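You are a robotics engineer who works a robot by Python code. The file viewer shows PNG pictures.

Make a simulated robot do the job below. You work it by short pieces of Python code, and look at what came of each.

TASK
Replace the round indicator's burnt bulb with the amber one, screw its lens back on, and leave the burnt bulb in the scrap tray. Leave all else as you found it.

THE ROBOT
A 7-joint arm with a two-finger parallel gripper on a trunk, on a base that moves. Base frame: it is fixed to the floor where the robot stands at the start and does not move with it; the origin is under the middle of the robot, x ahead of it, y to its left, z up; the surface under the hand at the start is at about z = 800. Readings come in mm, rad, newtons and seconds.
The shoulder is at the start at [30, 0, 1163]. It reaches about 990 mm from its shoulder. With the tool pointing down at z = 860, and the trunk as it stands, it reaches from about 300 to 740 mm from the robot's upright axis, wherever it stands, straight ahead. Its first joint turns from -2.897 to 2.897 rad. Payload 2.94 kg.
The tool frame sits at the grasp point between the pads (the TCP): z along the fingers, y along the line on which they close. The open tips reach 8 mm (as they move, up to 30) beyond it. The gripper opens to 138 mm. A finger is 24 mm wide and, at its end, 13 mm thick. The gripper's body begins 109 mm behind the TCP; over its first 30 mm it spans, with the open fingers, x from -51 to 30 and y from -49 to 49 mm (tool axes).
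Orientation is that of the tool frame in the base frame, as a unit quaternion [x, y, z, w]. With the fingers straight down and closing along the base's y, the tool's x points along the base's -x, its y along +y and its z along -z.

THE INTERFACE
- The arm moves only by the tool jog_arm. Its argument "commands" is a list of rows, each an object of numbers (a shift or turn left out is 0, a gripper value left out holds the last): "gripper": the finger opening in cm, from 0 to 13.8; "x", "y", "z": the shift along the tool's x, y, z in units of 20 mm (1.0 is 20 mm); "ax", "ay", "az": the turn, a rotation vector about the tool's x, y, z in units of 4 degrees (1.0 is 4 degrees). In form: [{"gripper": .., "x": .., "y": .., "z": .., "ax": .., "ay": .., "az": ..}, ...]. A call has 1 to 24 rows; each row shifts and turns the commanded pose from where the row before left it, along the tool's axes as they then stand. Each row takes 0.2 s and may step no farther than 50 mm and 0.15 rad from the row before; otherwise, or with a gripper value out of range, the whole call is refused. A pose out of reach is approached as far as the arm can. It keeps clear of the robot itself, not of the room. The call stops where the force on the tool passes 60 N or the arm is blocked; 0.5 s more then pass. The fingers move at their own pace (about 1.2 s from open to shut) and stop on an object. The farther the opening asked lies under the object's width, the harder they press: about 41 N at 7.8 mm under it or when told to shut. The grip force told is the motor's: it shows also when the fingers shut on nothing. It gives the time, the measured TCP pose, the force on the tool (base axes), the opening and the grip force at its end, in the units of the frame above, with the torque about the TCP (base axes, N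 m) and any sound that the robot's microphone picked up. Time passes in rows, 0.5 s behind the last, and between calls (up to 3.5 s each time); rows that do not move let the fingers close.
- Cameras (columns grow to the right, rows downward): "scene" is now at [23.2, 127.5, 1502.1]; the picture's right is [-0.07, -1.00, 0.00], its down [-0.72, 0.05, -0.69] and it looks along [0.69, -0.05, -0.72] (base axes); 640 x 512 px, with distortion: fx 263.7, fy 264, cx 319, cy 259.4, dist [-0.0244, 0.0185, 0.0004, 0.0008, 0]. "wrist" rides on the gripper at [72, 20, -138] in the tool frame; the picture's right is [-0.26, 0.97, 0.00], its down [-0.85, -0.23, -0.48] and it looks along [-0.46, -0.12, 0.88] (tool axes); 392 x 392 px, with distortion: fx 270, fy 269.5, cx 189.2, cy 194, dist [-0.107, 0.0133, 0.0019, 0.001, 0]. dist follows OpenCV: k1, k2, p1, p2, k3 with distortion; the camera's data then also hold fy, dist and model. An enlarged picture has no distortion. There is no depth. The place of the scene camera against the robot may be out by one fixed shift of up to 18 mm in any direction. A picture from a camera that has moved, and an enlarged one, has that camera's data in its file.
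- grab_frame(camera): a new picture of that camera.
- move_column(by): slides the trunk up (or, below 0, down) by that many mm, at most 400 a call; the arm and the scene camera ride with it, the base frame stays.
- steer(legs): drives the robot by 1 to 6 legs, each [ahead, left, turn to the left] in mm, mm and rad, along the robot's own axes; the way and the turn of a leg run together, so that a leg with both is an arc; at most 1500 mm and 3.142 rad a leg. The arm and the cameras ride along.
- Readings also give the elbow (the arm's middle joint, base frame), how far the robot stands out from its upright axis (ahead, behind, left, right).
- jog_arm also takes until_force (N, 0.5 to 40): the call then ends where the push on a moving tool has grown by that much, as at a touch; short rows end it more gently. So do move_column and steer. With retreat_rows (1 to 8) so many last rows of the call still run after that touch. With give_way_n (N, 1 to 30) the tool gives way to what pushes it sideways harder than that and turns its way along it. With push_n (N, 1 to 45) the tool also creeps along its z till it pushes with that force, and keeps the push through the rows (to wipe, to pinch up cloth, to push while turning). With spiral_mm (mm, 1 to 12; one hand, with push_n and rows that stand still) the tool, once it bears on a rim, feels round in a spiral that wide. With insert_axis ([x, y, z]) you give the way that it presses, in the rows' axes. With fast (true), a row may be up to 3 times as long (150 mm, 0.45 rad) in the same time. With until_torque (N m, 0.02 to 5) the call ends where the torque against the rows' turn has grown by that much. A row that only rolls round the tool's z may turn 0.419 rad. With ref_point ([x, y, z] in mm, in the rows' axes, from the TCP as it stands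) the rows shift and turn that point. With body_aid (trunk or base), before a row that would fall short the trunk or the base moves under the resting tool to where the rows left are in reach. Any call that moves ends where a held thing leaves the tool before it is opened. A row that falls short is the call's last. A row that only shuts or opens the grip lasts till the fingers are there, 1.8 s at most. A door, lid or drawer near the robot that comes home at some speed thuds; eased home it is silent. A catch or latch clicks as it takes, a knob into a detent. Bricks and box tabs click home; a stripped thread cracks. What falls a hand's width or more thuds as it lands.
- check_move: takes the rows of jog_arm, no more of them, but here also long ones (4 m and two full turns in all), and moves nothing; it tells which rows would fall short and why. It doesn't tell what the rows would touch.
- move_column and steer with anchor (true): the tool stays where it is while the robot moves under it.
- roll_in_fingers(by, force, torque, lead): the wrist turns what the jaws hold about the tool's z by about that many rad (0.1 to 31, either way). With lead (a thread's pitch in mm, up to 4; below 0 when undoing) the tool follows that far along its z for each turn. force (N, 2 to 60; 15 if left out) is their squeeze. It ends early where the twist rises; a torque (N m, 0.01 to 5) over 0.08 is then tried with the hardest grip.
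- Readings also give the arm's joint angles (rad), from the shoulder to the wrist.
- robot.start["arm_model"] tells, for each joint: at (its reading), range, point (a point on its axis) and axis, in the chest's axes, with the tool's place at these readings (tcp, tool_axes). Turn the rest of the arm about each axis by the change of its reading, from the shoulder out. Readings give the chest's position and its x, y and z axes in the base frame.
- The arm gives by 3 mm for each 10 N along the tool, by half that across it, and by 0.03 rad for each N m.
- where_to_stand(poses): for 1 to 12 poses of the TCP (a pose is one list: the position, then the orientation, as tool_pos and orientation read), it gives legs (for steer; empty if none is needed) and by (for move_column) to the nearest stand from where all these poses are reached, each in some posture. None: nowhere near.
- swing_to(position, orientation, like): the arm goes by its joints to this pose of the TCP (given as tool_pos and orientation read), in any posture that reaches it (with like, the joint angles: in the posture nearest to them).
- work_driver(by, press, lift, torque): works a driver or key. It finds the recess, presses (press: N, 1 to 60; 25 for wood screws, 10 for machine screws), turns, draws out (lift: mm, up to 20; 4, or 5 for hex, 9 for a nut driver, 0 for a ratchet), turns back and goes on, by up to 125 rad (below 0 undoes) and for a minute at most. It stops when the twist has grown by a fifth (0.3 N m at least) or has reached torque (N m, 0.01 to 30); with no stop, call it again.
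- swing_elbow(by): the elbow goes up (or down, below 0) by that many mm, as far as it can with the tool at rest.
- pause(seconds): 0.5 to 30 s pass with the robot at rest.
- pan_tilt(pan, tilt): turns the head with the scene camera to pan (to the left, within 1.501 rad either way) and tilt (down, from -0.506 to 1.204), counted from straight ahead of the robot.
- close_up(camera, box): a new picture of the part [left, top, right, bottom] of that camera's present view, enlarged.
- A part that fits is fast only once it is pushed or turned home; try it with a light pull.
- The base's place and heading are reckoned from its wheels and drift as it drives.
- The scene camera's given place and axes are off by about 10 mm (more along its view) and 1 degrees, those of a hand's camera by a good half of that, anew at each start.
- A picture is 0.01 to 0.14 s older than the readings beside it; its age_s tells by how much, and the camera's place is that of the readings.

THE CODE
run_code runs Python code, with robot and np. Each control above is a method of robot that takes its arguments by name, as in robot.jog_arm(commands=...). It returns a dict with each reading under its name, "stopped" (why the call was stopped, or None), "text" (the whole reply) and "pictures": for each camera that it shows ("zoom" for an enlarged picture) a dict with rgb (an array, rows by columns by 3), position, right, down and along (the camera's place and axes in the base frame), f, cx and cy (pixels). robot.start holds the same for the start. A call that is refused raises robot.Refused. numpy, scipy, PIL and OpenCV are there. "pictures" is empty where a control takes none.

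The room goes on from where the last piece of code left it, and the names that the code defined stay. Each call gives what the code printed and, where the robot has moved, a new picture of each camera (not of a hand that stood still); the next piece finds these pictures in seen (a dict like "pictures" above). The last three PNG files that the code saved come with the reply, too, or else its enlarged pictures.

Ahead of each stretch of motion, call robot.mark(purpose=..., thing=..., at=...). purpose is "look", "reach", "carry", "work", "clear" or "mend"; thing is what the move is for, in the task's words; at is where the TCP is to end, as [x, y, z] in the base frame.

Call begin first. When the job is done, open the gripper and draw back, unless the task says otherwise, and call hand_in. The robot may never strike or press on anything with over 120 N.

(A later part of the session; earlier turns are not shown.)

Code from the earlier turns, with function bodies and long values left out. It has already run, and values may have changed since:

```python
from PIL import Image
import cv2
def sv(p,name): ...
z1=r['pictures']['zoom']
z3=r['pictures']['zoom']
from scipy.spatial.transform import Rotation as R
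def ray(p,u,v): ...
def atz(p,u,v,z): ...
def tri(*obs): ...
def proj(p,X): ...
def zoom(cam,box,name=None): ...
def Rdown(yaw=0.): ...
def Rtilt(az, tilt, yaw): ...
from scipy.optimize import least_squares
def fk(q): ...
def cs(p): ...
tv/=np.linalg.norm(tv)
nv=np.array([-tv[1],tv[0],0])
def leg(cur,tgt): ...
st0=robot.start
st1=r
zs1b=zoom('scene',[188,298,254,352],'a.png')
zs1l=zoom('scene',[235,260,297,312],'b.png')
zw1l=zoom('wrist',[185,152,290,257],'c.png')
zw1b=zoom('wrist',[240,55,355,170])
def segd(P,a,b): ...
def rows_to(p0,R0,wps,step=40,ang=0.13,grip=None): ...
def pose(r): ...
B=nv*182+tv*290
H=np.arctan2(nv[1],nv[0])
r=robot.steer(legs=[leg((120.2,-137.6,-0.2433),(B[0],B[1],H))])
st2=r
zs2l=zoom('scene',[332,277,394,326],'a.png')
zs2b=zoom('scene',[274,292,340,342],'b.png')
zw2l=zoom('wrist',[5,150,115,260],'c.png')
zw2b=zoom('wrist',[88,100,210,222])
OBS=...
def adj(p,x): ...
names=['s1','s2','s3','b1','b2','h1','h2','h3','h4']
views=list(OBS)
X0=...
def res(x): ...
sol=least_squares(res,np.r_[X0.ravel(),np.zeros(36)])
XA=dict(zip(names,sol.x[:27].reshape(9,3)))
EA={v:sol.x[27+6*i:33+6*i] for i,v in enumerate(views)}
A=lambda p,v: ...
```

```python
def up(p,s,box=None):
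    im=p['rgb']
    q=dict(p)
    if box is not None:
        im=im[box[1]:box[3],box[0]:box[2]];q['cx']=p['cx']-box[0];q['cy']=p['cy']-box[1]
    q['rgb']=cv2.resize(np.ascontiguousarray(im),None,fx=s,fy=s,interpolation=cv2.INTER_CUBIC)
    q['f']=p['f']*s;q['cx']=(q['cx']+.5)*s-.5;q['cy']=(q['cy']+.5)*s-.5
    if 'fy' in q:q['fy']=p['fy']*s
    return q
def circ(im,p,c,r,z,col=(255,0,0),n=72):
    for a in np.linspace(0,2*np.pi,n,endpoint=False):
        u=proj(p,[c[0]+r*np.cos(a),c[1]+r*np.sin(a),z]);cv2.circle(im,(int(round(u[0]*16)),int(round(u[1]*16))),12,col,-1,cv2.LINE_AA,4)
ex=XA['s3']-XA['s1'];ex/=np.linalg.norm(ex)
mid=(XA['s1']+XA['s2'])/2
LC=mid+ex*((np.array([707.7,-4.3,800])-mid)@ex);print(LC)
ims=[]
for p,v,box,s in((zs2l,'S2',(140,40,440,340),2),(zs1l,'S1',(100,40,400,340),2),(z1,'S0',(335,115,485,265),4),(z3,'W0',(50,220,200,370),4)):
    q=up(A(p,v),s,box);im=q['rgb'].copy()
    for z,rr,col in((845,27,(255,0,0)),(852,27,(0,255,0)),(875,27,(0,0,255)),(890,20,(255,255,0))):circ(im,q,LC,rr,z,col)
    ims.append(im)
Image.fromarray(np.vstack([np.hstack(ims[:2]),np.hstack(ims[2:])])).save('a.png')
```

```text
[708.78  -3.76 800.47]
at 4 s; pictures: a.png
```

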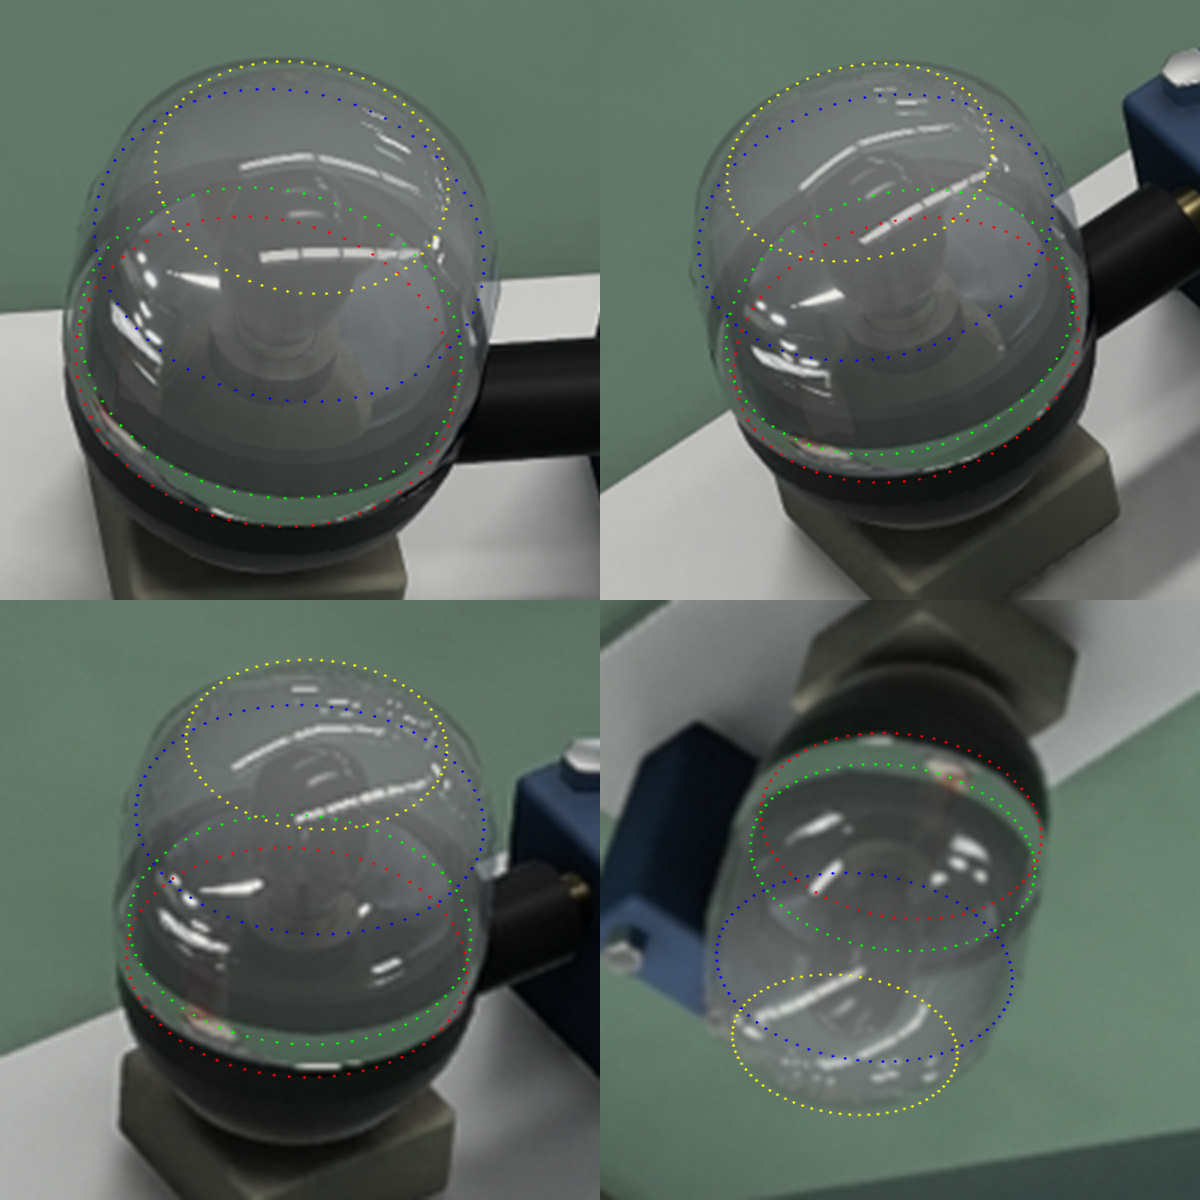

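```python
LOG=[]
cur=st2
CMD=None
def brief(r):
    print('stopped:',r['stopped'],'| t',r['t'],'pos',r['tool_pos'],'yaw %.1f'%yaw_of(r),'F',r['contact_force'],'T',r['wrist_torque'],'gap',r['finger_gap'],'gf',r['grasp_force'])
    std=('t:','tool_pos','orientation','contact_force','wrist_torque','finger_gap','grasp_force','joint angles','elbow','trunk travel','robot x','stands out','chest','head pan')
    for l in r['text'].split('\n'):
        if not l.startswith(std):print('   >>',l)
def yaw_of(r):
    M=R.from_quat(r['orientation']).as_matrix();return np.degrees(np.arctan2(-M[1,0],-M[0,0]))
def go(wps,step=40,ang=0.13,extra=(),quiet=False,**kw):
    global cur
    p0,R0=pose(cur)
    rows=rows_to(p0,R0,wps,step,ang)+list(extra)
    r=robot.jog_arm(commands=rows,**kw);cur=r;LOG.append(r)
    if not quiet:brief(r)
    return r
def zat(cam,X,half,name=None,base=None):
    p=base if base is not None else robot.grab_frame(camera=cam)['pictures'][cam]
    u=proj(p if cam=='wrist' else adj(p,EA['S2']),X)
    Hh,Ww=p['rgb'].shape[:2];hx=half*Ww/Hh
    u=np.clip(u,[hx,half],[Ww-hx,Hh-half])
    return zoom(cam,[u[0]-hx,u[1]-half,u[0]+hx,u[1]+half],name)
fingA=zoom('wrist',[280,125,392,237]);fingB=zoom('wrist',[0,180,120,300])
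robot.mark(purpose='reach',thing="round indicator's lens",at=[708,-4,886])
r=go([((625,80,1010),Rdown(-2),8.0)],step=30);st3=r
print(r['text'])
```

```text
stopped: None | t 6.4 pos [625.2, 79.7, 1011.2] yaw -2.1 F [0.4, -1.1, -0.3] T [-0.01, 0.02, -0.03] gap 80.2 gf 0.1
   >> joints allow a turn about the tool's z of: [3.316, -4.712]
t: 6.4
tool_pos: [625.2, 79.7, 1011.2]
orientation: [0.018, 1.0, 0.001, -0.001]
contact_force: [0.4, -1.1, -0.3]
wrist_torque: [-0.01, 0.02, -0.03]
finger_gap: 80.2
grasp_force: 0.1
joint angles: [-0.326, 0.251, -0.115, 2.096, 0.045, 0.794, 0.67]
elbow: [408.7, -87.5, 1503.2]
joints allow a turn about the tool's z of: [3.316, -4.712]
trunk travel left (down, up): [-383.0, 70.0]
robot x, y, heading: [288.1, -185.7, 0.449]
stands out: [469.0, 283.0, 283.0, 283.0]
chest position: [288.5, -182.2, 1162.9]
chest axes: [[0.8999, 0.4361, 0.0], [-0.4361, 0.8999, 0.0], [0.0, 0.0, 1.0]]
head pan, tilt: [-0.073, 0.803]
at 6 s; pictures: scene, wrist, 051_zoom.png, 052_zoom.png
```

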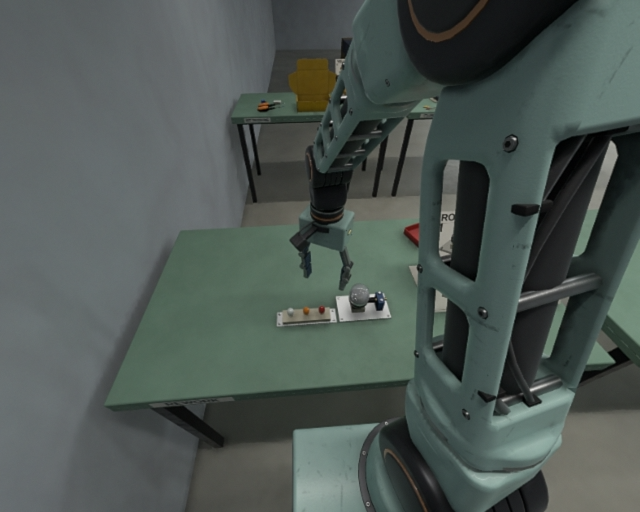

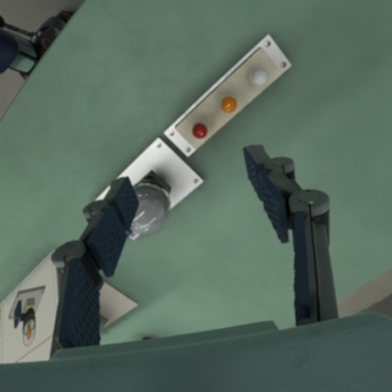

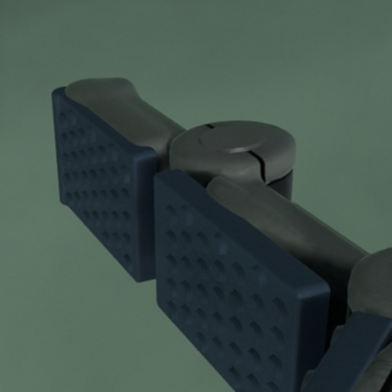

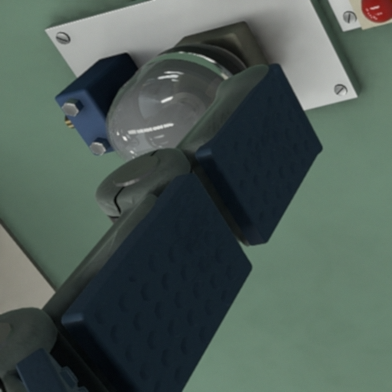

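```python
W3=seen['wrist'];S3=seen['scene']
zw3a=zoom('wrist',[140,105,220,185+0],'a.png')
zw3b=zoom('wrist',[210,30,300,120],'b.png')
fing3A=zoom('wrist',[230,135,310,215]);fing3B=zoom('wrist',[75,170,155,250])
zw3a=zoom('wrist',[135,110,220,195])
def grid(ps,name,s=1,cols=2):
    ims=[(up(p,s)['rgb'] if isinstance(p,dict) else p) for p in ps]
    hh=max(i.shape[0] for i in ims);ww=max(i.shape[1] for i in ims)
    rows=(len(ims)+cols-1)//cols;G=np.zeros((hh*rows,ww*cols,3),np.uint8)
    for k,i in enumerate(ims):G[hh*(k//cols):hh*(k//cols)+i.shape[0],ww*(k%cols):ww*(k%cols)+i.shape[1]]=i
    Image.fromarray(G).save(name)
grid([zw3a,zw3b],'a.png');grid([fing3A,fing3B],'b.png')
zs3g=zoom('scene',[285,230,370,298],'c.png')
zs3t=zoom('scene',[395,210,470,290])
```

```text
at 6 s; pictures: a.png, b.png, c.png
```

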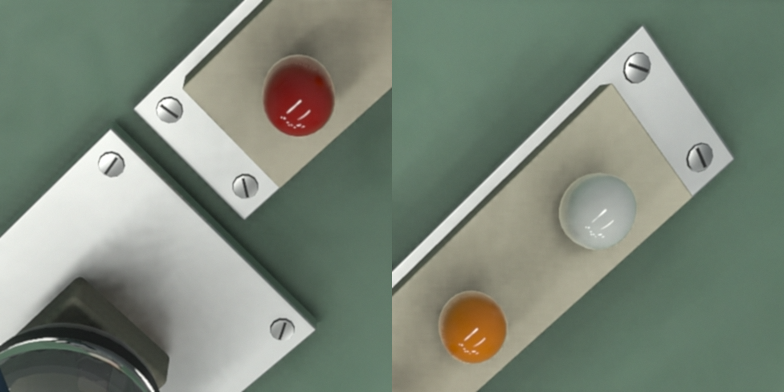

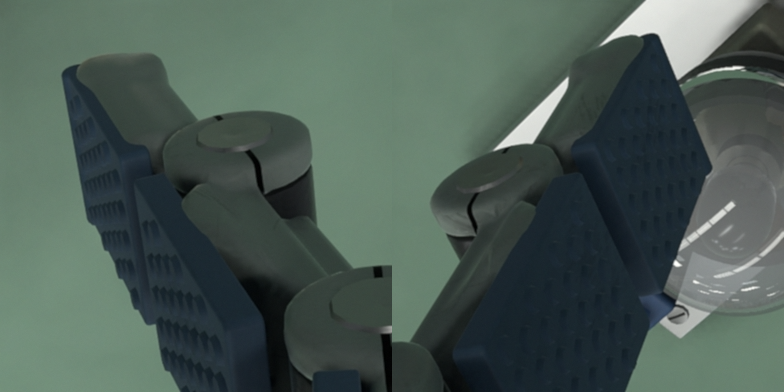

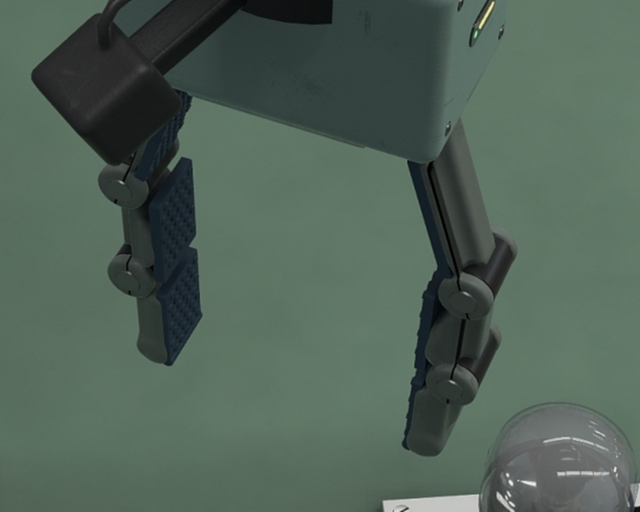

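```python
OBS['W3']=[(zw3a,dict(s1=(111,164),s2=(282.5,329),h3=(169,109.5),h4=(245.5,186))),(zw3b,dict(h1=(637-392,67.5),h2=(700-392,157.5)))]
for n,uv in OBS['W3'][0][1].items():print(n,atz(zw3a,*uv,XA[n][2]),XA[n])
r=go([((706,-3,950),Rdown(-25),8.0)],step=30);st4=r
W4=robot.grab_frame(camera='wrist')['pictures']['wrist']
zw4=[zat('wrist',XA[n],33,base=W4) for n in('s1','s2','s3','b2')]
zw4h=zat('wrist',(XA['h3']+XA['h4'])/2,40,base=W4)
zw4d=zat('wrist',[LC[0],LC[1],865],55,base=W4)
grid(zw4+[zw4h,zw4d],'a.png',cols=3)
```

```text
s1 [649.43  29.53 800.48] [652.27  26.01 800.48]
s2 [716.27  62.56 800.48] [719.35  59.17 800.48]
h3 [640.14  50.63 796.28] [642.91  47.31 796.28]
h4 [669.1   65.04 796.29] [671.93  61.52 796.29]
stopped: None | t 7.8 pos [705.3, -3.5, 950.4] yaw -25.1 F [-1.2, 0.0, -0.1] T [-0.01, 0.0, 0.0] gap 80.2 gf 0.1
   >> joints allow a turn about the tool's z of: [3.142, -4.712]
at 8 s; pictures: scene, wrist, a.png
```

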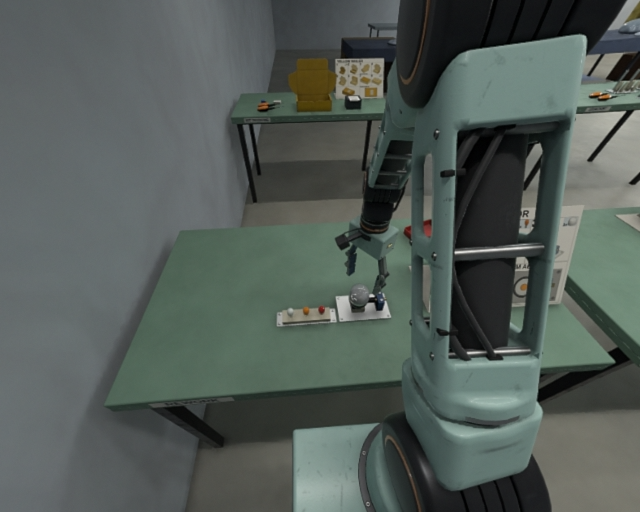

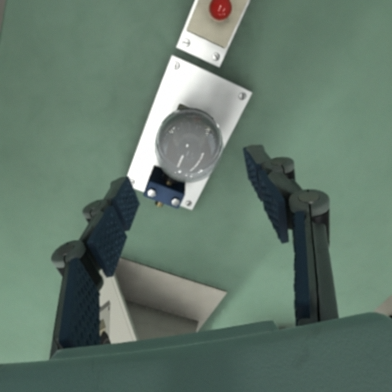

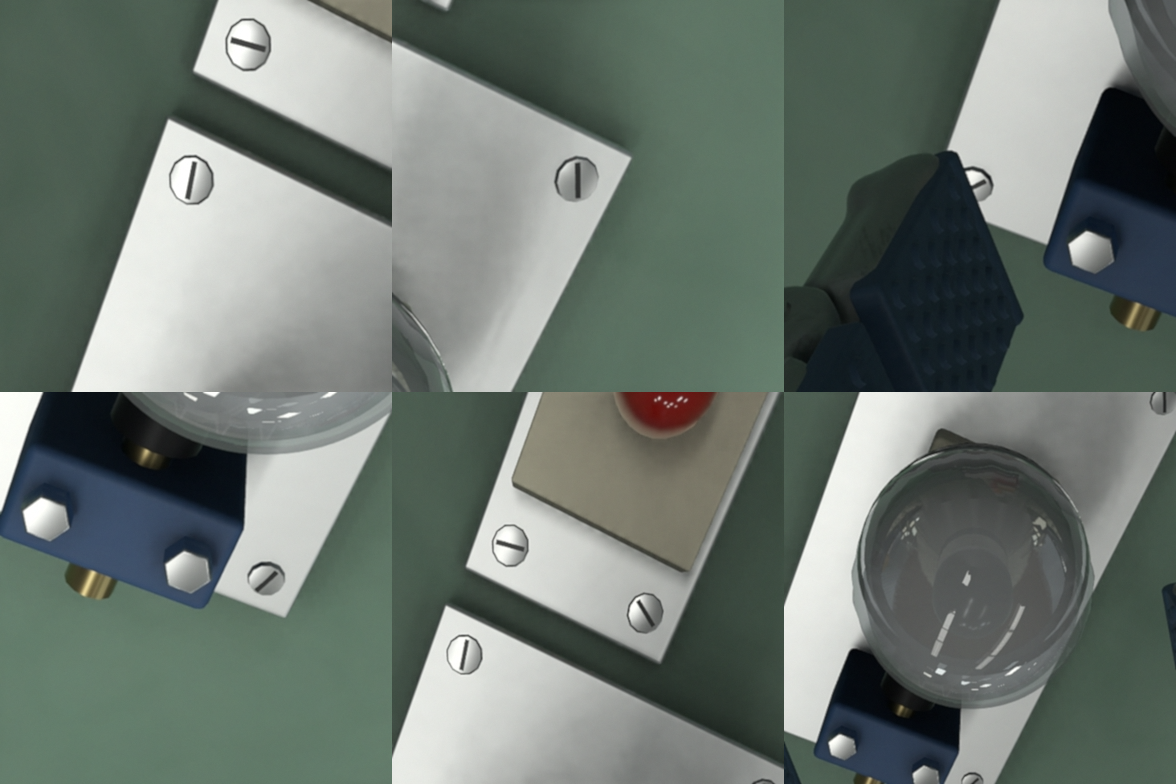

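```python
OBS['W4']=[(zw4[0],dict(s1=(191.5,180),h3=(248.3,44.5))),(zw4[1],dict(s2=(577-392,179.5))),(zw4[2],dict(b1=(1091-784,252),s3=(975-784,184.5))),(zw4[3],dict(b1=(46,519-392),b2=(187,571-392),s4=(266.5,579-392))),(zw4h,dict(h4=(645.5-392,612.5-392),h3=(510.5-392,545-392)))]
ST={'W0':st0,'W1':st1,'W2':st2,'W3':st3,'W4':st4}
names=['s1','s2','s3','s4','b1','b2','h1','h2','h3','h4']
XA['s4']=XA['s2']+XA['s3']-XA['s1']
def Rc(p):return np.column_stack([p['right'],p['down'],p['along']])
# nominal camera in tool frame
Ms=[];ts=[]
for v in ST:
    p=OBS[v][0][0];tp,tR=pose(ST[v]);Ms.append(tR.inv()*R.from_matrix(Rc(p)));ts.append(tR.inv().apply(p['position']-tp))
print(np.array(ts));Rn=R.concatenate(Ms).mean();tn=np.array([72.,20,-138]);print(Rn.as_matrix().T.round(4).tolist(),[np.round((Rn.inv()*m).magnitude(),4) for m in Ms])
tn=np.clip(np.mean(ts,0),tn-.5,tn+.5)
def toolpose(p):
    Rt=R.from_matrix(Rc(p))*Rn.inv();return p['position']-Rt.apply(tn),Rt
def mk(p,pos,Rm):
    q=dict(p);q['position']=pos;M=Rm.as_matrix();q['right'],q['down'],q['along']=M[:,0],M[:,1],M[:,2];return q
def intool(p,he=None):
    he=HE if he is None else he
    q=mk(p,tn+he[:3],R.from_rotvec(he[3:6]/1000)*Rn);return q
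def wc(p,he=None,e=np.zeros(6),st=None):
    he=HE if he is None else he
    tp,Rt=toolpose(p)
    if st is not None:
        tp2,Rt2=pose(st);tp=(tp+tp2)/2;Rt=R.concatenate([Rt,Rt2]).mean()
    tp=tp+e[:3];Rt=R.from_rotvec(e[3:]/1000)*Rt
    return mk(p,tp+Rt.apply(tn+he[:3]),Rt*R.from_rotvec(he[3:6]/1000)*Rn)
FING=[(138,fingA,1,dict(cap=(240,136),near=(53,90),far=(60,204))),(138,fingB,-1,dict(cap=(137,171),near=(279,64),far=(323,150))),
(80.2,fing3A,1,dict(cap=(235,134),near=(62,70),far=(86,221))),(80.2,fing3B,-1,dict(cap=(100,174),near=(265,35),far=(321,170)))]
def bundle(fw=1.):
    global XA,EA,HE
    views=list(OBS);N=len(names);gaps=sorted({f[0] for f in FING})
    def res(x):
        X=dict(zip(names,x[:3*N].reshape(N,3)));he=x[3*N:3*N+6];E=x[3*N+6:3*N+6+6*len(views)].reshape(-1,6);g=x[3*N+6+6*len(views):];out=[]
        for e,v in zip(E,views):
            for p,d in OBS[v]:
                q=adj(p,e) if v[0]=='S' else wc(p,he,e,ST[v])
                for n,uv in d.items():out+=list((proj(q,X[n])-uv)/0.7)
            if v[0]=='S':sg=np.array([20,20,20,20,20,20])
            elif v in('W0','W1'):sg=np.array([6,6,.4,1,1,10])
            else:sg=np.array([.4,.4,.4,1,1,1])
            out+=list(e/sg)
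        out+=list(he/[5,5,5,8,8,8])
        out+=[(X['s1'][2]-X[k][2])*10 for k in('s2','s3','s4')]+[(X['b1'][2]-X['b2'][2])*10]+[(X['h1'][2]-X[k][2])*10 for k in('h2','h3','h4')]+list((X['s1']+X['s4']-X['s2']-X['s3'])*10)
        for gap,p,s,d in FING:
            q=intool(p,he);zt=g[5+gaps.index(gap)]
            P=dict(cap=[g[0],s*(gap/2+g[1]),zt-g[2]],near=[g[3],s*(gap/2+g[4]),zt],far=[-g[3],s*(gap/2+g[4]),zt])
            for n,uv in d.items():out+=list((proj(q,P[n])-uv)/2.5*fw)
        out+=[(g[3]-11.7)/.5*fw,(g[4]-.3)/.7*fw,(g[5+gaps.index(138)]-7.7)/.7*fw]
        return np.array(out)
    x0=np.r_[np.array([XA[n] for n in names]).ravel(),np.zeros(6+6*len(views)),13,10,28,12,0,[20]*len(gaps)]
    sol=least_squares(res,x0);x=sol.x;sd=np.sqrt(np.diag(np.linalg.inv(sol.jac.T@sol.jac)))
    XA=dict(zip(names,x[:3*N].reshape(N,3)));HE=x[3*N:3*N+6];EA=dict(zip(views,x[3*N+6:3*N+6+6*len(views)].reshape(-1,6)))
    print('rms',np.sqrt(np.mean(sol.fun**2)),'HE',HE,'sd',sd[3*N:3*N+6],'fing',x[3*N+6+6*len(views):],gaps)
    for i,n in enumerate(names):print(n,XA[n],sd[3*i:3*i+3])
    for v in views:print(v,EA[v])
bundle(0.01);bundle()
```

```text
[[  71.76   19.94 -139.  ]
 [  72.43   21.81 -140.4 ]
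 [  73.4    19.16 -139.5 ]
 [  72.13   19.8  -138.81]
 [  72.39   19.58 -139.16]]
[[-0.2615, 0.9652, -0.0002], [-0.849, -0.2301, -0.4756], [-0.4591, -0.1242, 0.8797]] [np.float64(0.0024), np.float64(0.0018), np.float64(0.0008), np.float64(0.0014), np.float64(0.0035)]
rms 0.43081114983249635 HE [ 5.17  0.16 -3.49  8.23  2.7  -0.1 ] sd [1.71 1.79 4.6  1.73 2.41 5.65] fing [18.49  9.88 44.7  12.13  0.15 29.08 11.33] [80.2, 138]
s1 [642.45  28.39 808.18] [1.63 1.7  5.05]
s2 [708.24  61.02 808.2 ] [2.01 2.05 5.05]
s3 [703.92 -95.23 808.16] [1.78 1.8  5.05]
s4 [769.72 -62.62 808.18] [2.14 2.14 5.05]
b1 [715.52 -65.16 855.84] [1.81 1.88 4.95]
b2 [738.56 -53.62 855.87] [1.94 2.   4.95]
h1 [562.72 191.53 804.15] [2.01 2.02 5.06]
h2 [591.2  205.65 804.14] [2.14 2.15 5.06]
h3 [633.18  49.29 804.15] [1.66 1.71 5.06]
h4 [661.64  63.37 804.16] [1.82 1.86 5.06]
S0 [ -9.76   4.68 -16.81  -7.72   8.98  -1.55]
W0 [ 4.27  0.67 -0.07  0.17  0.11  1.72]
S1 [-15.66   4.38 -18.35  -4.14   5.48   3.09]
W1 [ 1.04  2.71  0.12  0.07 -0.12  3.03]
S2 [-16.47  -0.02 -20.57  -5.13   1.62  -3.32]
W2 [-0.02 -0.17  0.05 -0.37  0.08  0.  ]
W3 [ 0.09  0.21  0.15  0.29 -0.11  0.16]
W4 [-0.07 -0.06 -0.23 -0.4   0.06 -0.21]
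rms 0.506468277448795 HE [ 3.42  2.38 -4.91  9.32  2.74 -0.81] sd [0.69 0.34 1.21 1.57 2.04 1.81] fing [12.94 13.95 35.51 11.93 -0.07 26.51  7.74] [80.2, 138]
s1 [644.84  29.59 807.3 ] [0.68 0.47 1.7 ]
s2 [711.07  62.48 807.31] [0.84 0.5  1.7 ]
s3 [706.85 -94.88 807.28] [0.78 0.77 1.71]
s4 [773.08 -62.   807.3 ] [0.96 0.77 1.7 ]
b1 [718.53 -64.57 855.28] [0.77 0.7  1.64]
b2 [741.72 -52.92 855.3 ] [0.84 0.69 1.64]
h1 [564.45 193.75 803.21] [0.74 0.59 1.7 ]
h2 [593.12 207.97 803.2 ] [0.79 0.62 1.71]
h3 [635.49  50.62 803.21] [0.69 0.45 1.7 ]
h4 [664.15  64.81 803.22] [0.75 0.47 1.7 ]
S0 [-11.83   6.55 -13.46  -8.19   8.63  -1.03]
W0 [ 2.65  1.31 -0.08  0.19  0.14  1.36]
S1 [-16.77   5.58 -14.81  -4.86   5.12   3.46]
W1 [ 0.1   2.5   0.37  0.17 -0.32  2.78]
S2 [-17.09   1.02 -16.92  -5.97   1.22  -2.99]
W2 [ 0.07 -0.37  0.13 -0.71 -0.13 -0.13]
W3 [ 0.01  0.11  0.14  0.16 -0.02  0.12]
W4 [-0.08  0.24 -0.54 -0.13  0.02 -0.25]
at 8 s; pictures: none, as the robot has not moved
```

```python
ex=XA['s3']-XA['s1'];Lx=np.linalg.norm(ex);ex/=Lx;print(Lx,np.linalg.norm(XA['s2']-XA['s1']))
mid=(XA['s1']+XA['s2'])/2
def A(p,v):return adj(p,EA[v]) if v[0]=='S' else wc(p,HE,EA[v],ST[v])
D=tri((A(zs2l,'S2'),283,175),(A(zs1l,'S1'),245,168),(A(zw1l,'W1'),235,258),(A(z3,'W0'),116,305),(A(zw4d,'W4'),974-784,585-392));print(D)
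LC=mid+ex*((D[0]-mid)@ex);print(LC,(D[0]-mid)@ex)
ims=[]
for p,v,box,s in((zs2l,'S2',(140,40,440,340),2),(zw4d,'W4',(40,35,340,335),2),(z1,'S0',(335,115,485,265),4),(z3,'W0',(50,220,200,370),4)):
    q=up(A(p,v),s,box);im=q['rgb'].copy()
    for z,rr,col in((855,29,(255,0,0)),(861,29,(0,255,0)),(878,29,(0,0,255)),(892,23,(255,255,0))):circ(im,q,LC,rr,z,col,48)
    ims.append(im)
grid(ims,'a.png')
```

```text
139.05566307542793 73.94486910546996
(array([700.61,  -0.24, 874.91]), [0.09, 1.15, 0.7, 0.79, 0.5])
[700.92  -0.07 807.3 ] 51.509458045882376
at 8 s; pictures: a.png
```

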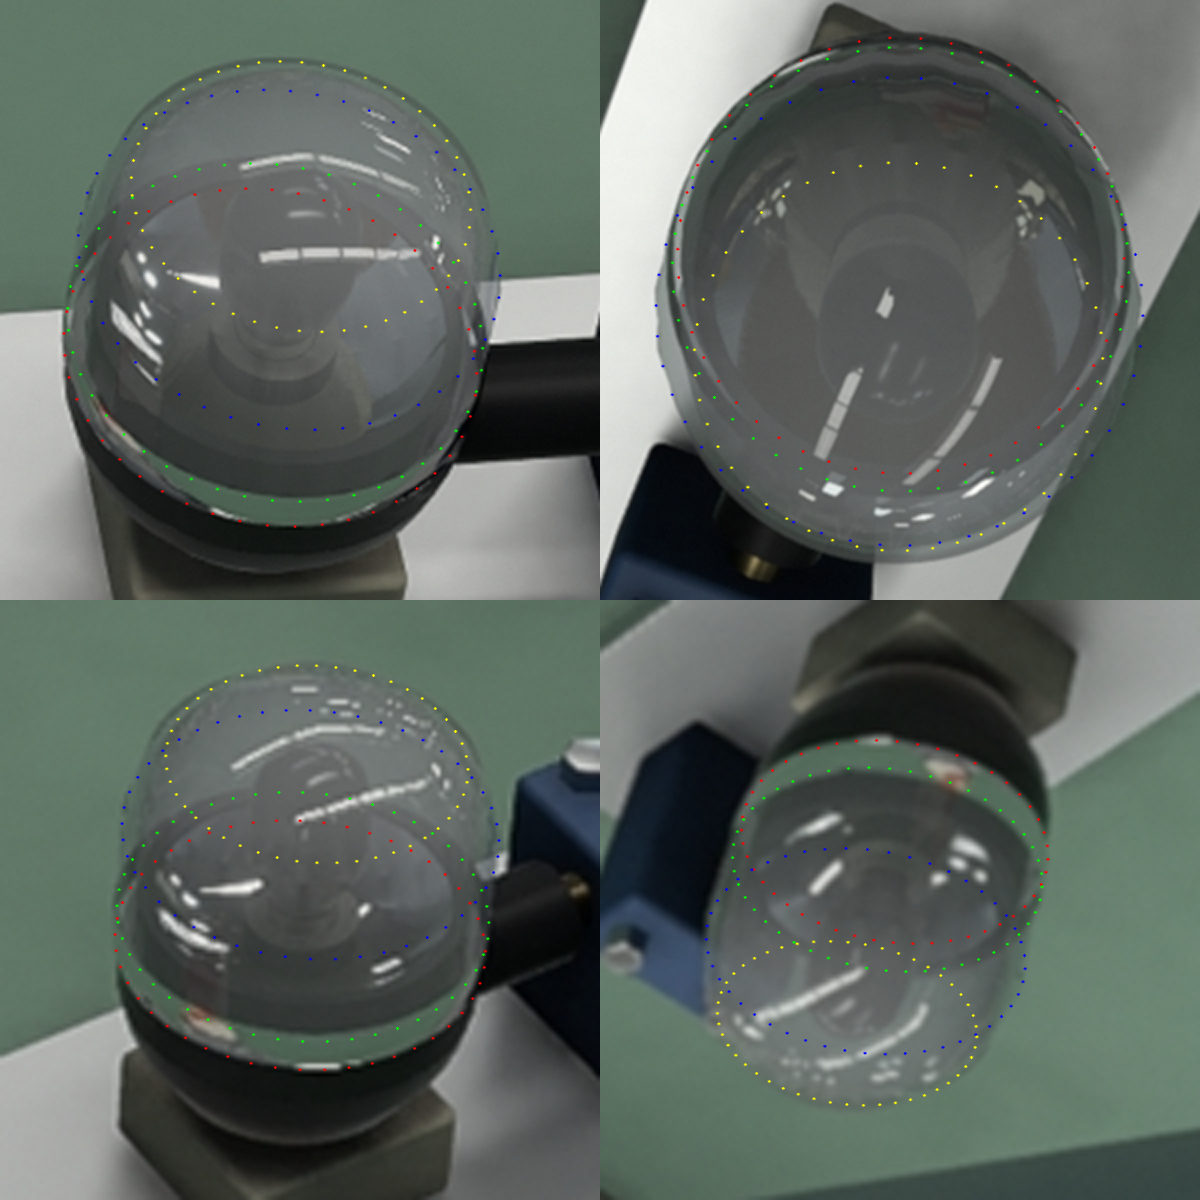

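```python
def rect(q,X,half=8,s=20):
    g=(np.arange(2*half*s+1)-half*s)/s
    gx,gy=np.meshgrid(g,g);P=np.stack([X[0]+gx,X[1]-gy,np.full_like(gx,X[2])],-1)-q['position']
    w=P@q['along'];u=q['cx']+q['f']*(P@q['right'])/w;v=q['cy']+q['f']*(P@q['down'])/w
    return cv2.remap(q['rgb'],u.astype(np.float32),v.astype(np.float32),cv2.INTER_CUBIC,borderMode=cv2.BORDER_REPLICATE)
def findscrew(q,X,half=8,s=20):
    im=rect(q,X,half,s);g=cv2.cvtColor(im,cv2.COLOR_RGB2GRAY)
    bh=cv2.morphologyEx(g,cv2.MORPH_BLACKHAT,cv2.getStructuringElement(cv2.MORPH_ELLIPSE,(17,17))).astype(np.float32)
    yy,xx=np.mgrid[-85:86,-85:86];rr=np.hypot(xx,yy)/s;T=np.exp(-((rr-3.4)/.2)**2/2).astype(np.float32)
    m=cv2.matchTemplate(bh,T,cv2.TM_CCOEFF_NORMED);_,sc,_,l=cv2.minMaxLoc(m)
    d=(np.array(l)+85-half*s)/s;Y=np.array([X[0]+d[0],X[1]-d[1],X[2]])
    cv2.circle(im,(l[0]+85,l[1]+85),68,(255,0,0),1)
    return proj(q,Y),sc,im
ims=[]
for v in OBS:
    for p,d in OBS[v]:
        for n in d:
            if n[0]!='b':
                uv,sc,im=findscrew(A(p,v),XA[n])
                if v in('W3','W4','S2'):print(v,n,uv-d[n],round(sc,2));ims.append(im[::2,::2])
grid(ims,'a.png',cols=7)
LC=np.array([700.9,-0.1,0])
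r=go([((LC[0],LC[1],936),Rdown(-25),7.4),((LC[0],LC[1],889),None,7.4)],step=16);st5=r
zat('scene',[LC[0],LC[1],870],22,'b.png')
```

```text
S2 s1 [-1.37  0.16] 0.41
S2 s2 [-0.73  0.76] 0.42
S2 s3 [-1.5   0.33] 0.41
S2 h3 [-1.09  0.84] 0.39
S2 h4 [-0.2   0.17] 0.3
S2 h1 [0.1  0.98] 0.37
S2 h2 [0.07 1.21] 0.44
S2 h3 [-0.55  0.82] 0.41
S2 h4 [-0.75  0.74] 0.39
W3 s1 [-0.19 -0.98] 0.51
W3 s2 [-0.71 -0.69] 0.5
W3 h3 [-0.34 -0.93] 0.48
W3 h4 [-1.21 -0.82] 0.52
W3 h1 [-1.56 -0.55] 0.52
W3 h2 [-1.51 -1.07] 0.55
W4 s1 [-1.4 -2.9] 0.4
W4 h3 [-2.78 -1.22] 0.36
W4 s2 [-2.11 -2.05] 0.56
W4 s3 [-1.06 -1.13] 0.51
W4 s4 [-1.48 -1.75] 0.51
W4 h4 [-2.55 -0.95] 0.44
W4 h3 [-2.72  0.25] 0.33
stopped: None | t 9.0 pos [701.3, -1.1, 888.6] yaw -25.0 F [0.4, -0.9, -0.7] T [-0.02, -0.04, -0.02] gap 73.7 gf 0.1
   >> joints allow a turn about the tool's z of: [3.142, -4.712]
at 9 s; pictures: scene, wrist, a.png, b.png
```

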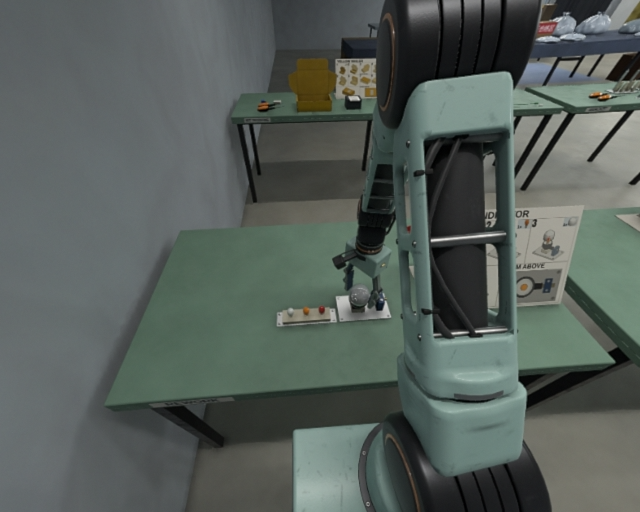

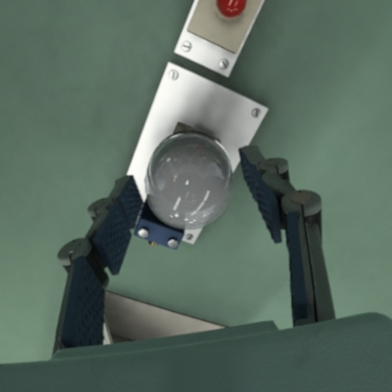

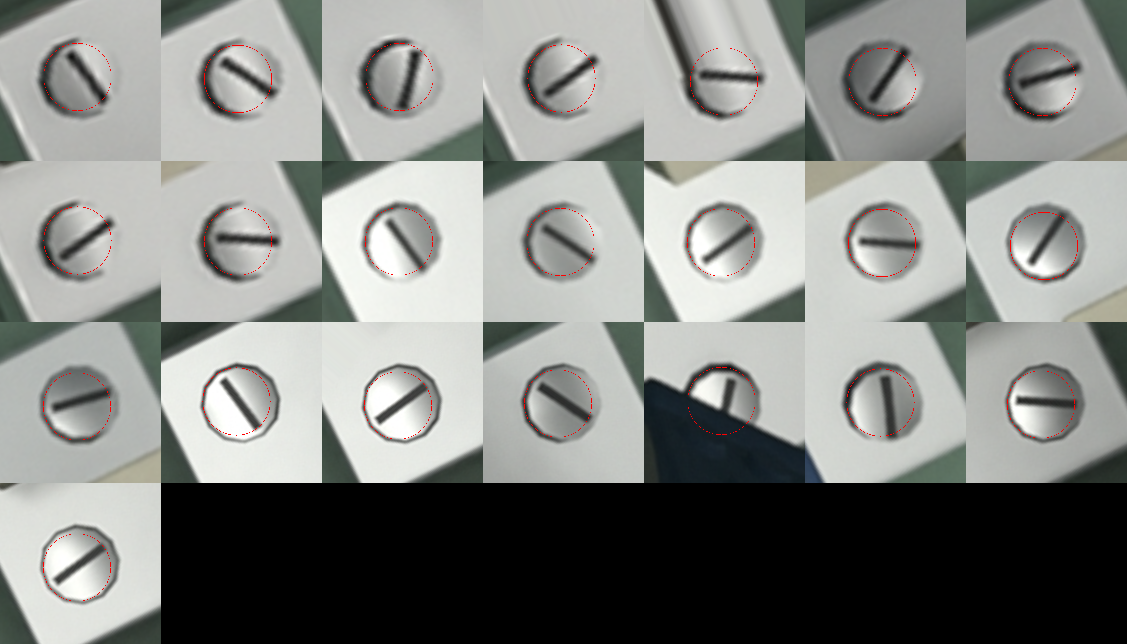

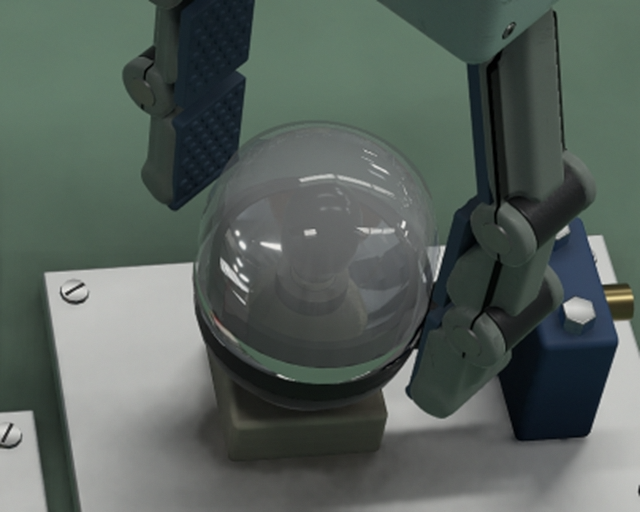

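```python
def findscrew(q,X,half=8,s=20):
    im=rect(q,X,half,s);g=cv2.cvtColor(im,cv2.COLOR_RGB2GRAY)
    bh=cv2.morphologyEx(g,cv2.MORPH_BLACKHAT,cv2.getStructuringElement(cv2.MORPH_ELLIPSE,(17,17))).astype(np.float32)
    yy,xx=np.mgrid[-90:91,-90:91];rr=np.hypot(xx,yy)/s;T=np.exp(-((rr-3.72)/.2)**2/2).astype(np.float32)
    m=cv2.matchTemplate(bh,T,cv2.TM_CCOEFF_NORMED);_,sc,_,l=cv2.minMaxLoc(m)
    d=(np.array(l)+90-half*s)/s;Y=np.array([X[0]+d[0],X[1]-d[1],X[2]])
    cv2.circle(im,(l[0]+90,l[1]+90),74,(255,0,0),1)
    return proj(q,Y),sc,im
def localize(st,tag=None,thr=0.45,show=None):
    W=robot.grab_frame(camera='wrist')['pictures']['wrist'];Wc=wc(W,st=st);obs=[];ims=[]
    for n in names:
        if n[0]=='b':continue
        d=XA[n]-Wc['position']
        if d@Wc['along']/np.linalg.norm(d)<0.65:continue
        u=proj(Wc,XA[n])
        if u.min()<8 or u.max()>384:continue
        c=np.clip(u,33,392-33);p=zoom('wrist',[c[0]-33,c[1]-33,c[0]+33,c[1]+33])
        uv,sc,im=findscrew(wc(p,st=st),XA[n]);ims.append(im[::2,::2])
        if sc>thr:obs.append((p,{n:tuple(uv)}))
    def res(e):
        out=[]
        for p,d in obs:
            for n,uv in d.items():out+=list((proj(wc(p,HE,e,st),XA[n])-uv)/0.8)
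        return np.r_[out,e/[1,1,1,1.2,1.2,1.2]]
    sol=least_squares(res,np.zeros(6));e=sol.x
    tp,Rt=toolpose(W);tp2,Rt2=pose(st);tp=(tp+tp2)/2+e[:3];Rt=R.from_rotvec(e[3:]/1000)*R.concatenate([Rt,Rt2]).mean()
    print('seen',[list(d)[0] for _,d in obs],'rms %.2f'%np.sqrt(np.mean(sol.fun**2)),'e',e,'\n TCP',tp,'read',tp2,'tool z (mrad)',Rt.as_matrix()[:2,2]*1000)
    if tag:OBS[tag]=obs;ST[tag]=st;EA[tag]=e
    if show and ims:grid(ims,show,cols=len(ims))
    return tp,Rt,e
tp,Rt,e=localize(st5,'W5',show='a.png')
for v in('W2','W3','W4'):
    for p,d in OBS[v]:
        for n in d:
            if n[0]!='b':d[n]=tuple(findscrew(A(p,v),XA[n])[0])
OBS['W2'].append((zw2b,{n:tuple(findscrew(A(zw2b,'W2'),XA[n])[0]) for n in('h1','h2')}))
bundle()
def lampc():
    ex=XA['s3']-XA['s1'];return (XA['s1']+XA['s2'])/2+ex*51.5/139.05
LC=lampc();print('LC',LC);tp,Rt,e=localize(st5)
z5=zoom('wrist',[120,115,260,255]);q=up(A(z5,'W5'),2);im=q['rgb'].copy()
dz=XA['s1'][2]-807.3
for z,rr,col in((855,29,(255,0,0)),(876,29,(0,0,255)),(892,23,(255,255,0))):circ(im,q,LC,rr,z+dz,col,48)
grid([im],'b.png',cols=1)
```

```text
seen ['s1', 's2', 's4', 'h3', 'h4'] rms 0.24 e [ 0.31 -0.02  0.34 -0.04 -0.08 -0.5 ] 
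 TCP [701.83  -1.21 889.23] read [701.3  -1.1 888.6] tool z (mrad) [-5.41 -4.64]
rms 0.45730896304641694 HE [ 3.27  2.25 -4.89  8.75  3.38 -1.07] sd [0.66 0.31 1.2  1.43 1.77 1.75] fing [12.91 13.91 35.5  11.92 -0.11 26.49  7.74] [80.2, 138]
s1 [644.62  29.51 807.16] [0.56 0.42 1.51]
s2 [710.86  62.49 807.16] [0.67 0.44 1.51]
s3 [706.57 -94.93 807.15] [0.6  0.64 1.51]
s4 [772.83 -61.94 807.16] [0.73 0.66 1.51]
b1 [718.67 -64.67 854.69] [0.62 0.59 1.5 ]
b2 [741.89 -52.99 854.71] [0.67 0.59 1.5 ]
h1 [564.14 193.72 803.02] [0.67 0.47 1.51]
h2 [592.79 207.96 803.02] [0.71 0.49 1.52]
h3 [635.32  50.54 803.02] [0.57 0.4  1.51]
h4 [663.92  64.75 803.03] [0.61 0.41 1.51]
S0 [-12.11   5.91 -13.29  -7.8    8.88  -0.49]
W0 [ 2.43  1.05 -0.03  0.05  0.02  1.62]
S1 [-17.09   4.1  -14.77  -3.6    5.19   4.52]
W1 [-0.04  2.22  0.38  0.16 -0.31  3.3 ]
S2 [-17.09  -0.5  -16.85  -4.57   1.59  -1.85]
W2 [ 0.07 -0.32  0.1  -0.66 -0.19 -0.22]
W3 [-0.08  0.12  0.01  0.18  0.15  0.08]
W4 [-0.09  0.25 -0.64  0.08  0.11  0.16]
W5 [ 0.11 -0.07  0.19 -0.06 -0.13 -0.29]
LC [700.68  -0.09 807.16]
seen ['s1', 's2', 's4', 'h3', 'h4'] rms 0.13 e [ 0.09 -0.06  0.28 -0.05 -0.08 -0.26] 
 TCP [701.61  -1.25 889.17] read [701.3  -1.1 888.6] tool z (mrad) [-5.42 -4.66]
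at 9 s; pictures: a.png, b.png
```

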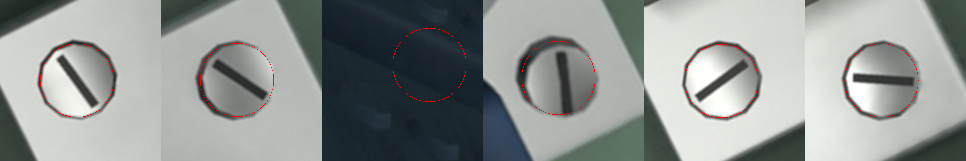

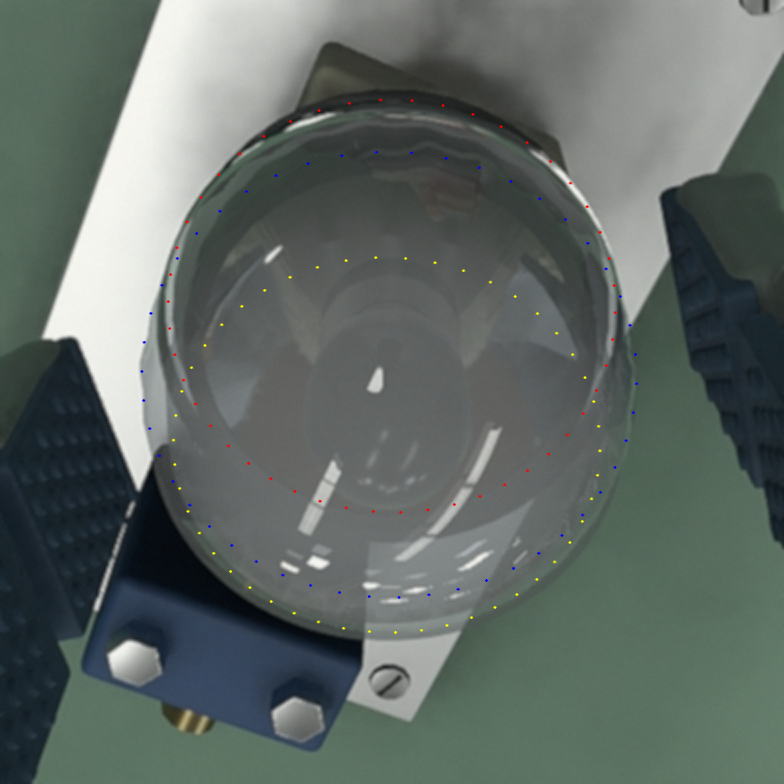

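```python
def gof(p0,R0,wps,step=40,ang=0.13,extra=(),quiet=False,**kw):
    global cur
    r=robot.jog_arm(commands=rows_to(p0,R0,wps,step,ang)+list(extra),**kw);cur=r;LOG.append(r)
    if not quiet:brief(r)
    return r
r=gof(tp,Rt,[((LC[0],LC[1],889.3),Rdown(-25),6.4)],extra=[{'gripper':5.5},{},{}])
st6=r
tp,Rt,e=localize(r)
zat('scene',[LC[0],LC[1],870],22,'b.png');z6=zoom('wrist',[100,95,280,275],'a.png')
```

```text
stopped: None | t 10.0 pos [699.9, 0.8, 888.4] yaw -25.1 F [-0.2, 0.6, -0.2] T [-0.01, 0.01, -0.01] gap 56.8 gf 5.3
   >> mean force: [-0.03, 0.45, 0.25]
   >> joints allow a turn about the tool's z of: [3.142, -4.887]
seen ['s1', 's2', 's4', 'h3', 'h4'] rms 0.29 e [-0.2  -0.54  0.56 -0.04  0.02  0.57] 
 TCP [699.62   0.58 889.6 ] read [699.9   0.8 888.4] tool z (mrad) [ 3.87 -1.19]
at 10 s; pictures: scene, wrist, b.png, a.png
```

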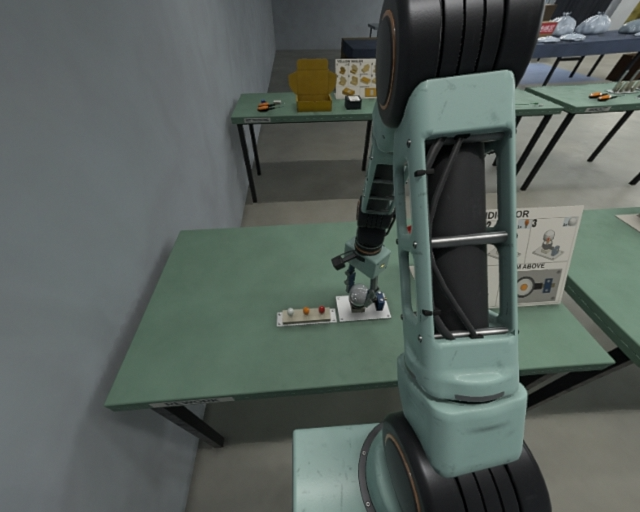

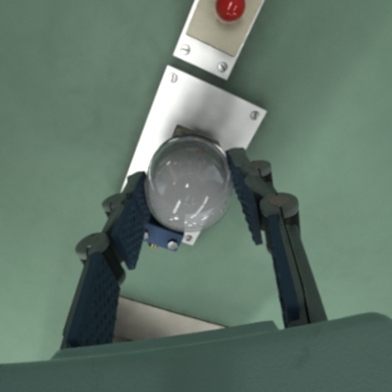

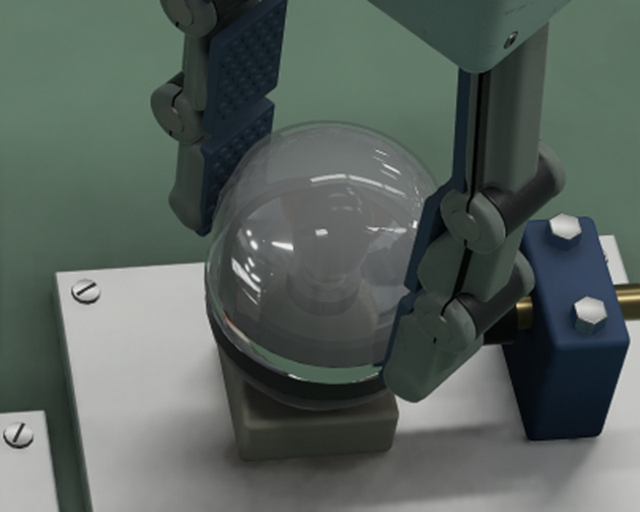

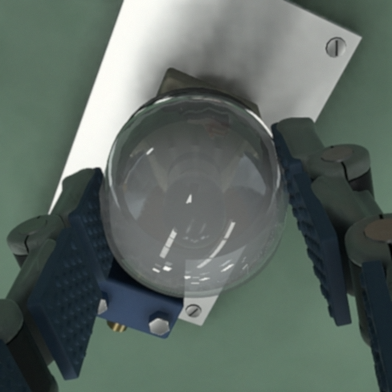

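```python
robot.mark(purpose='work',thing="round indicator's lens",at=[700.7,-0.1,894])
r=robot.roll_in_fingers(by=-20,force=20,torque=1.0,lead=-2);cur=r;LOG.append(r);brief(r);st7=r
print(r['joint angles'])
tp,Rt,e=localize(r)
zat('scene',[LC[0],LC[1],870],22,'b.png');z7=zoom('wrist',[100,95,280,275],'a.png')
```

```text
stopped: it has come off its thread and is still held | t 35.7 pos [702.8, -0.8, 899.1] yaw -123.7 F [0.4, -0.6, -0.8] T [-0.03, -0.04, -0.05] gap 55.8 gf 39.7
   >> fingers rolled: -13.963
   >> strokes: 5
   >> stopped: it has come off its thread and is still held
[0.834, 0.822, 0.991, 2.072, -0.979, 0.82, -2.908]
seen ['s1', 's2', 's4', 'h3', 'h4'] rms 0.46 e [-0.78 -0.55  0.27 -0.38 -0.34 -0.56] 
 TCP [702.19  -1.02 900.17] read [702.8  -0.8 899.1] tool z (mrad) [-3.6   6.52]
at 36 s; pictures: scene, wrist, b.png, a.png
```

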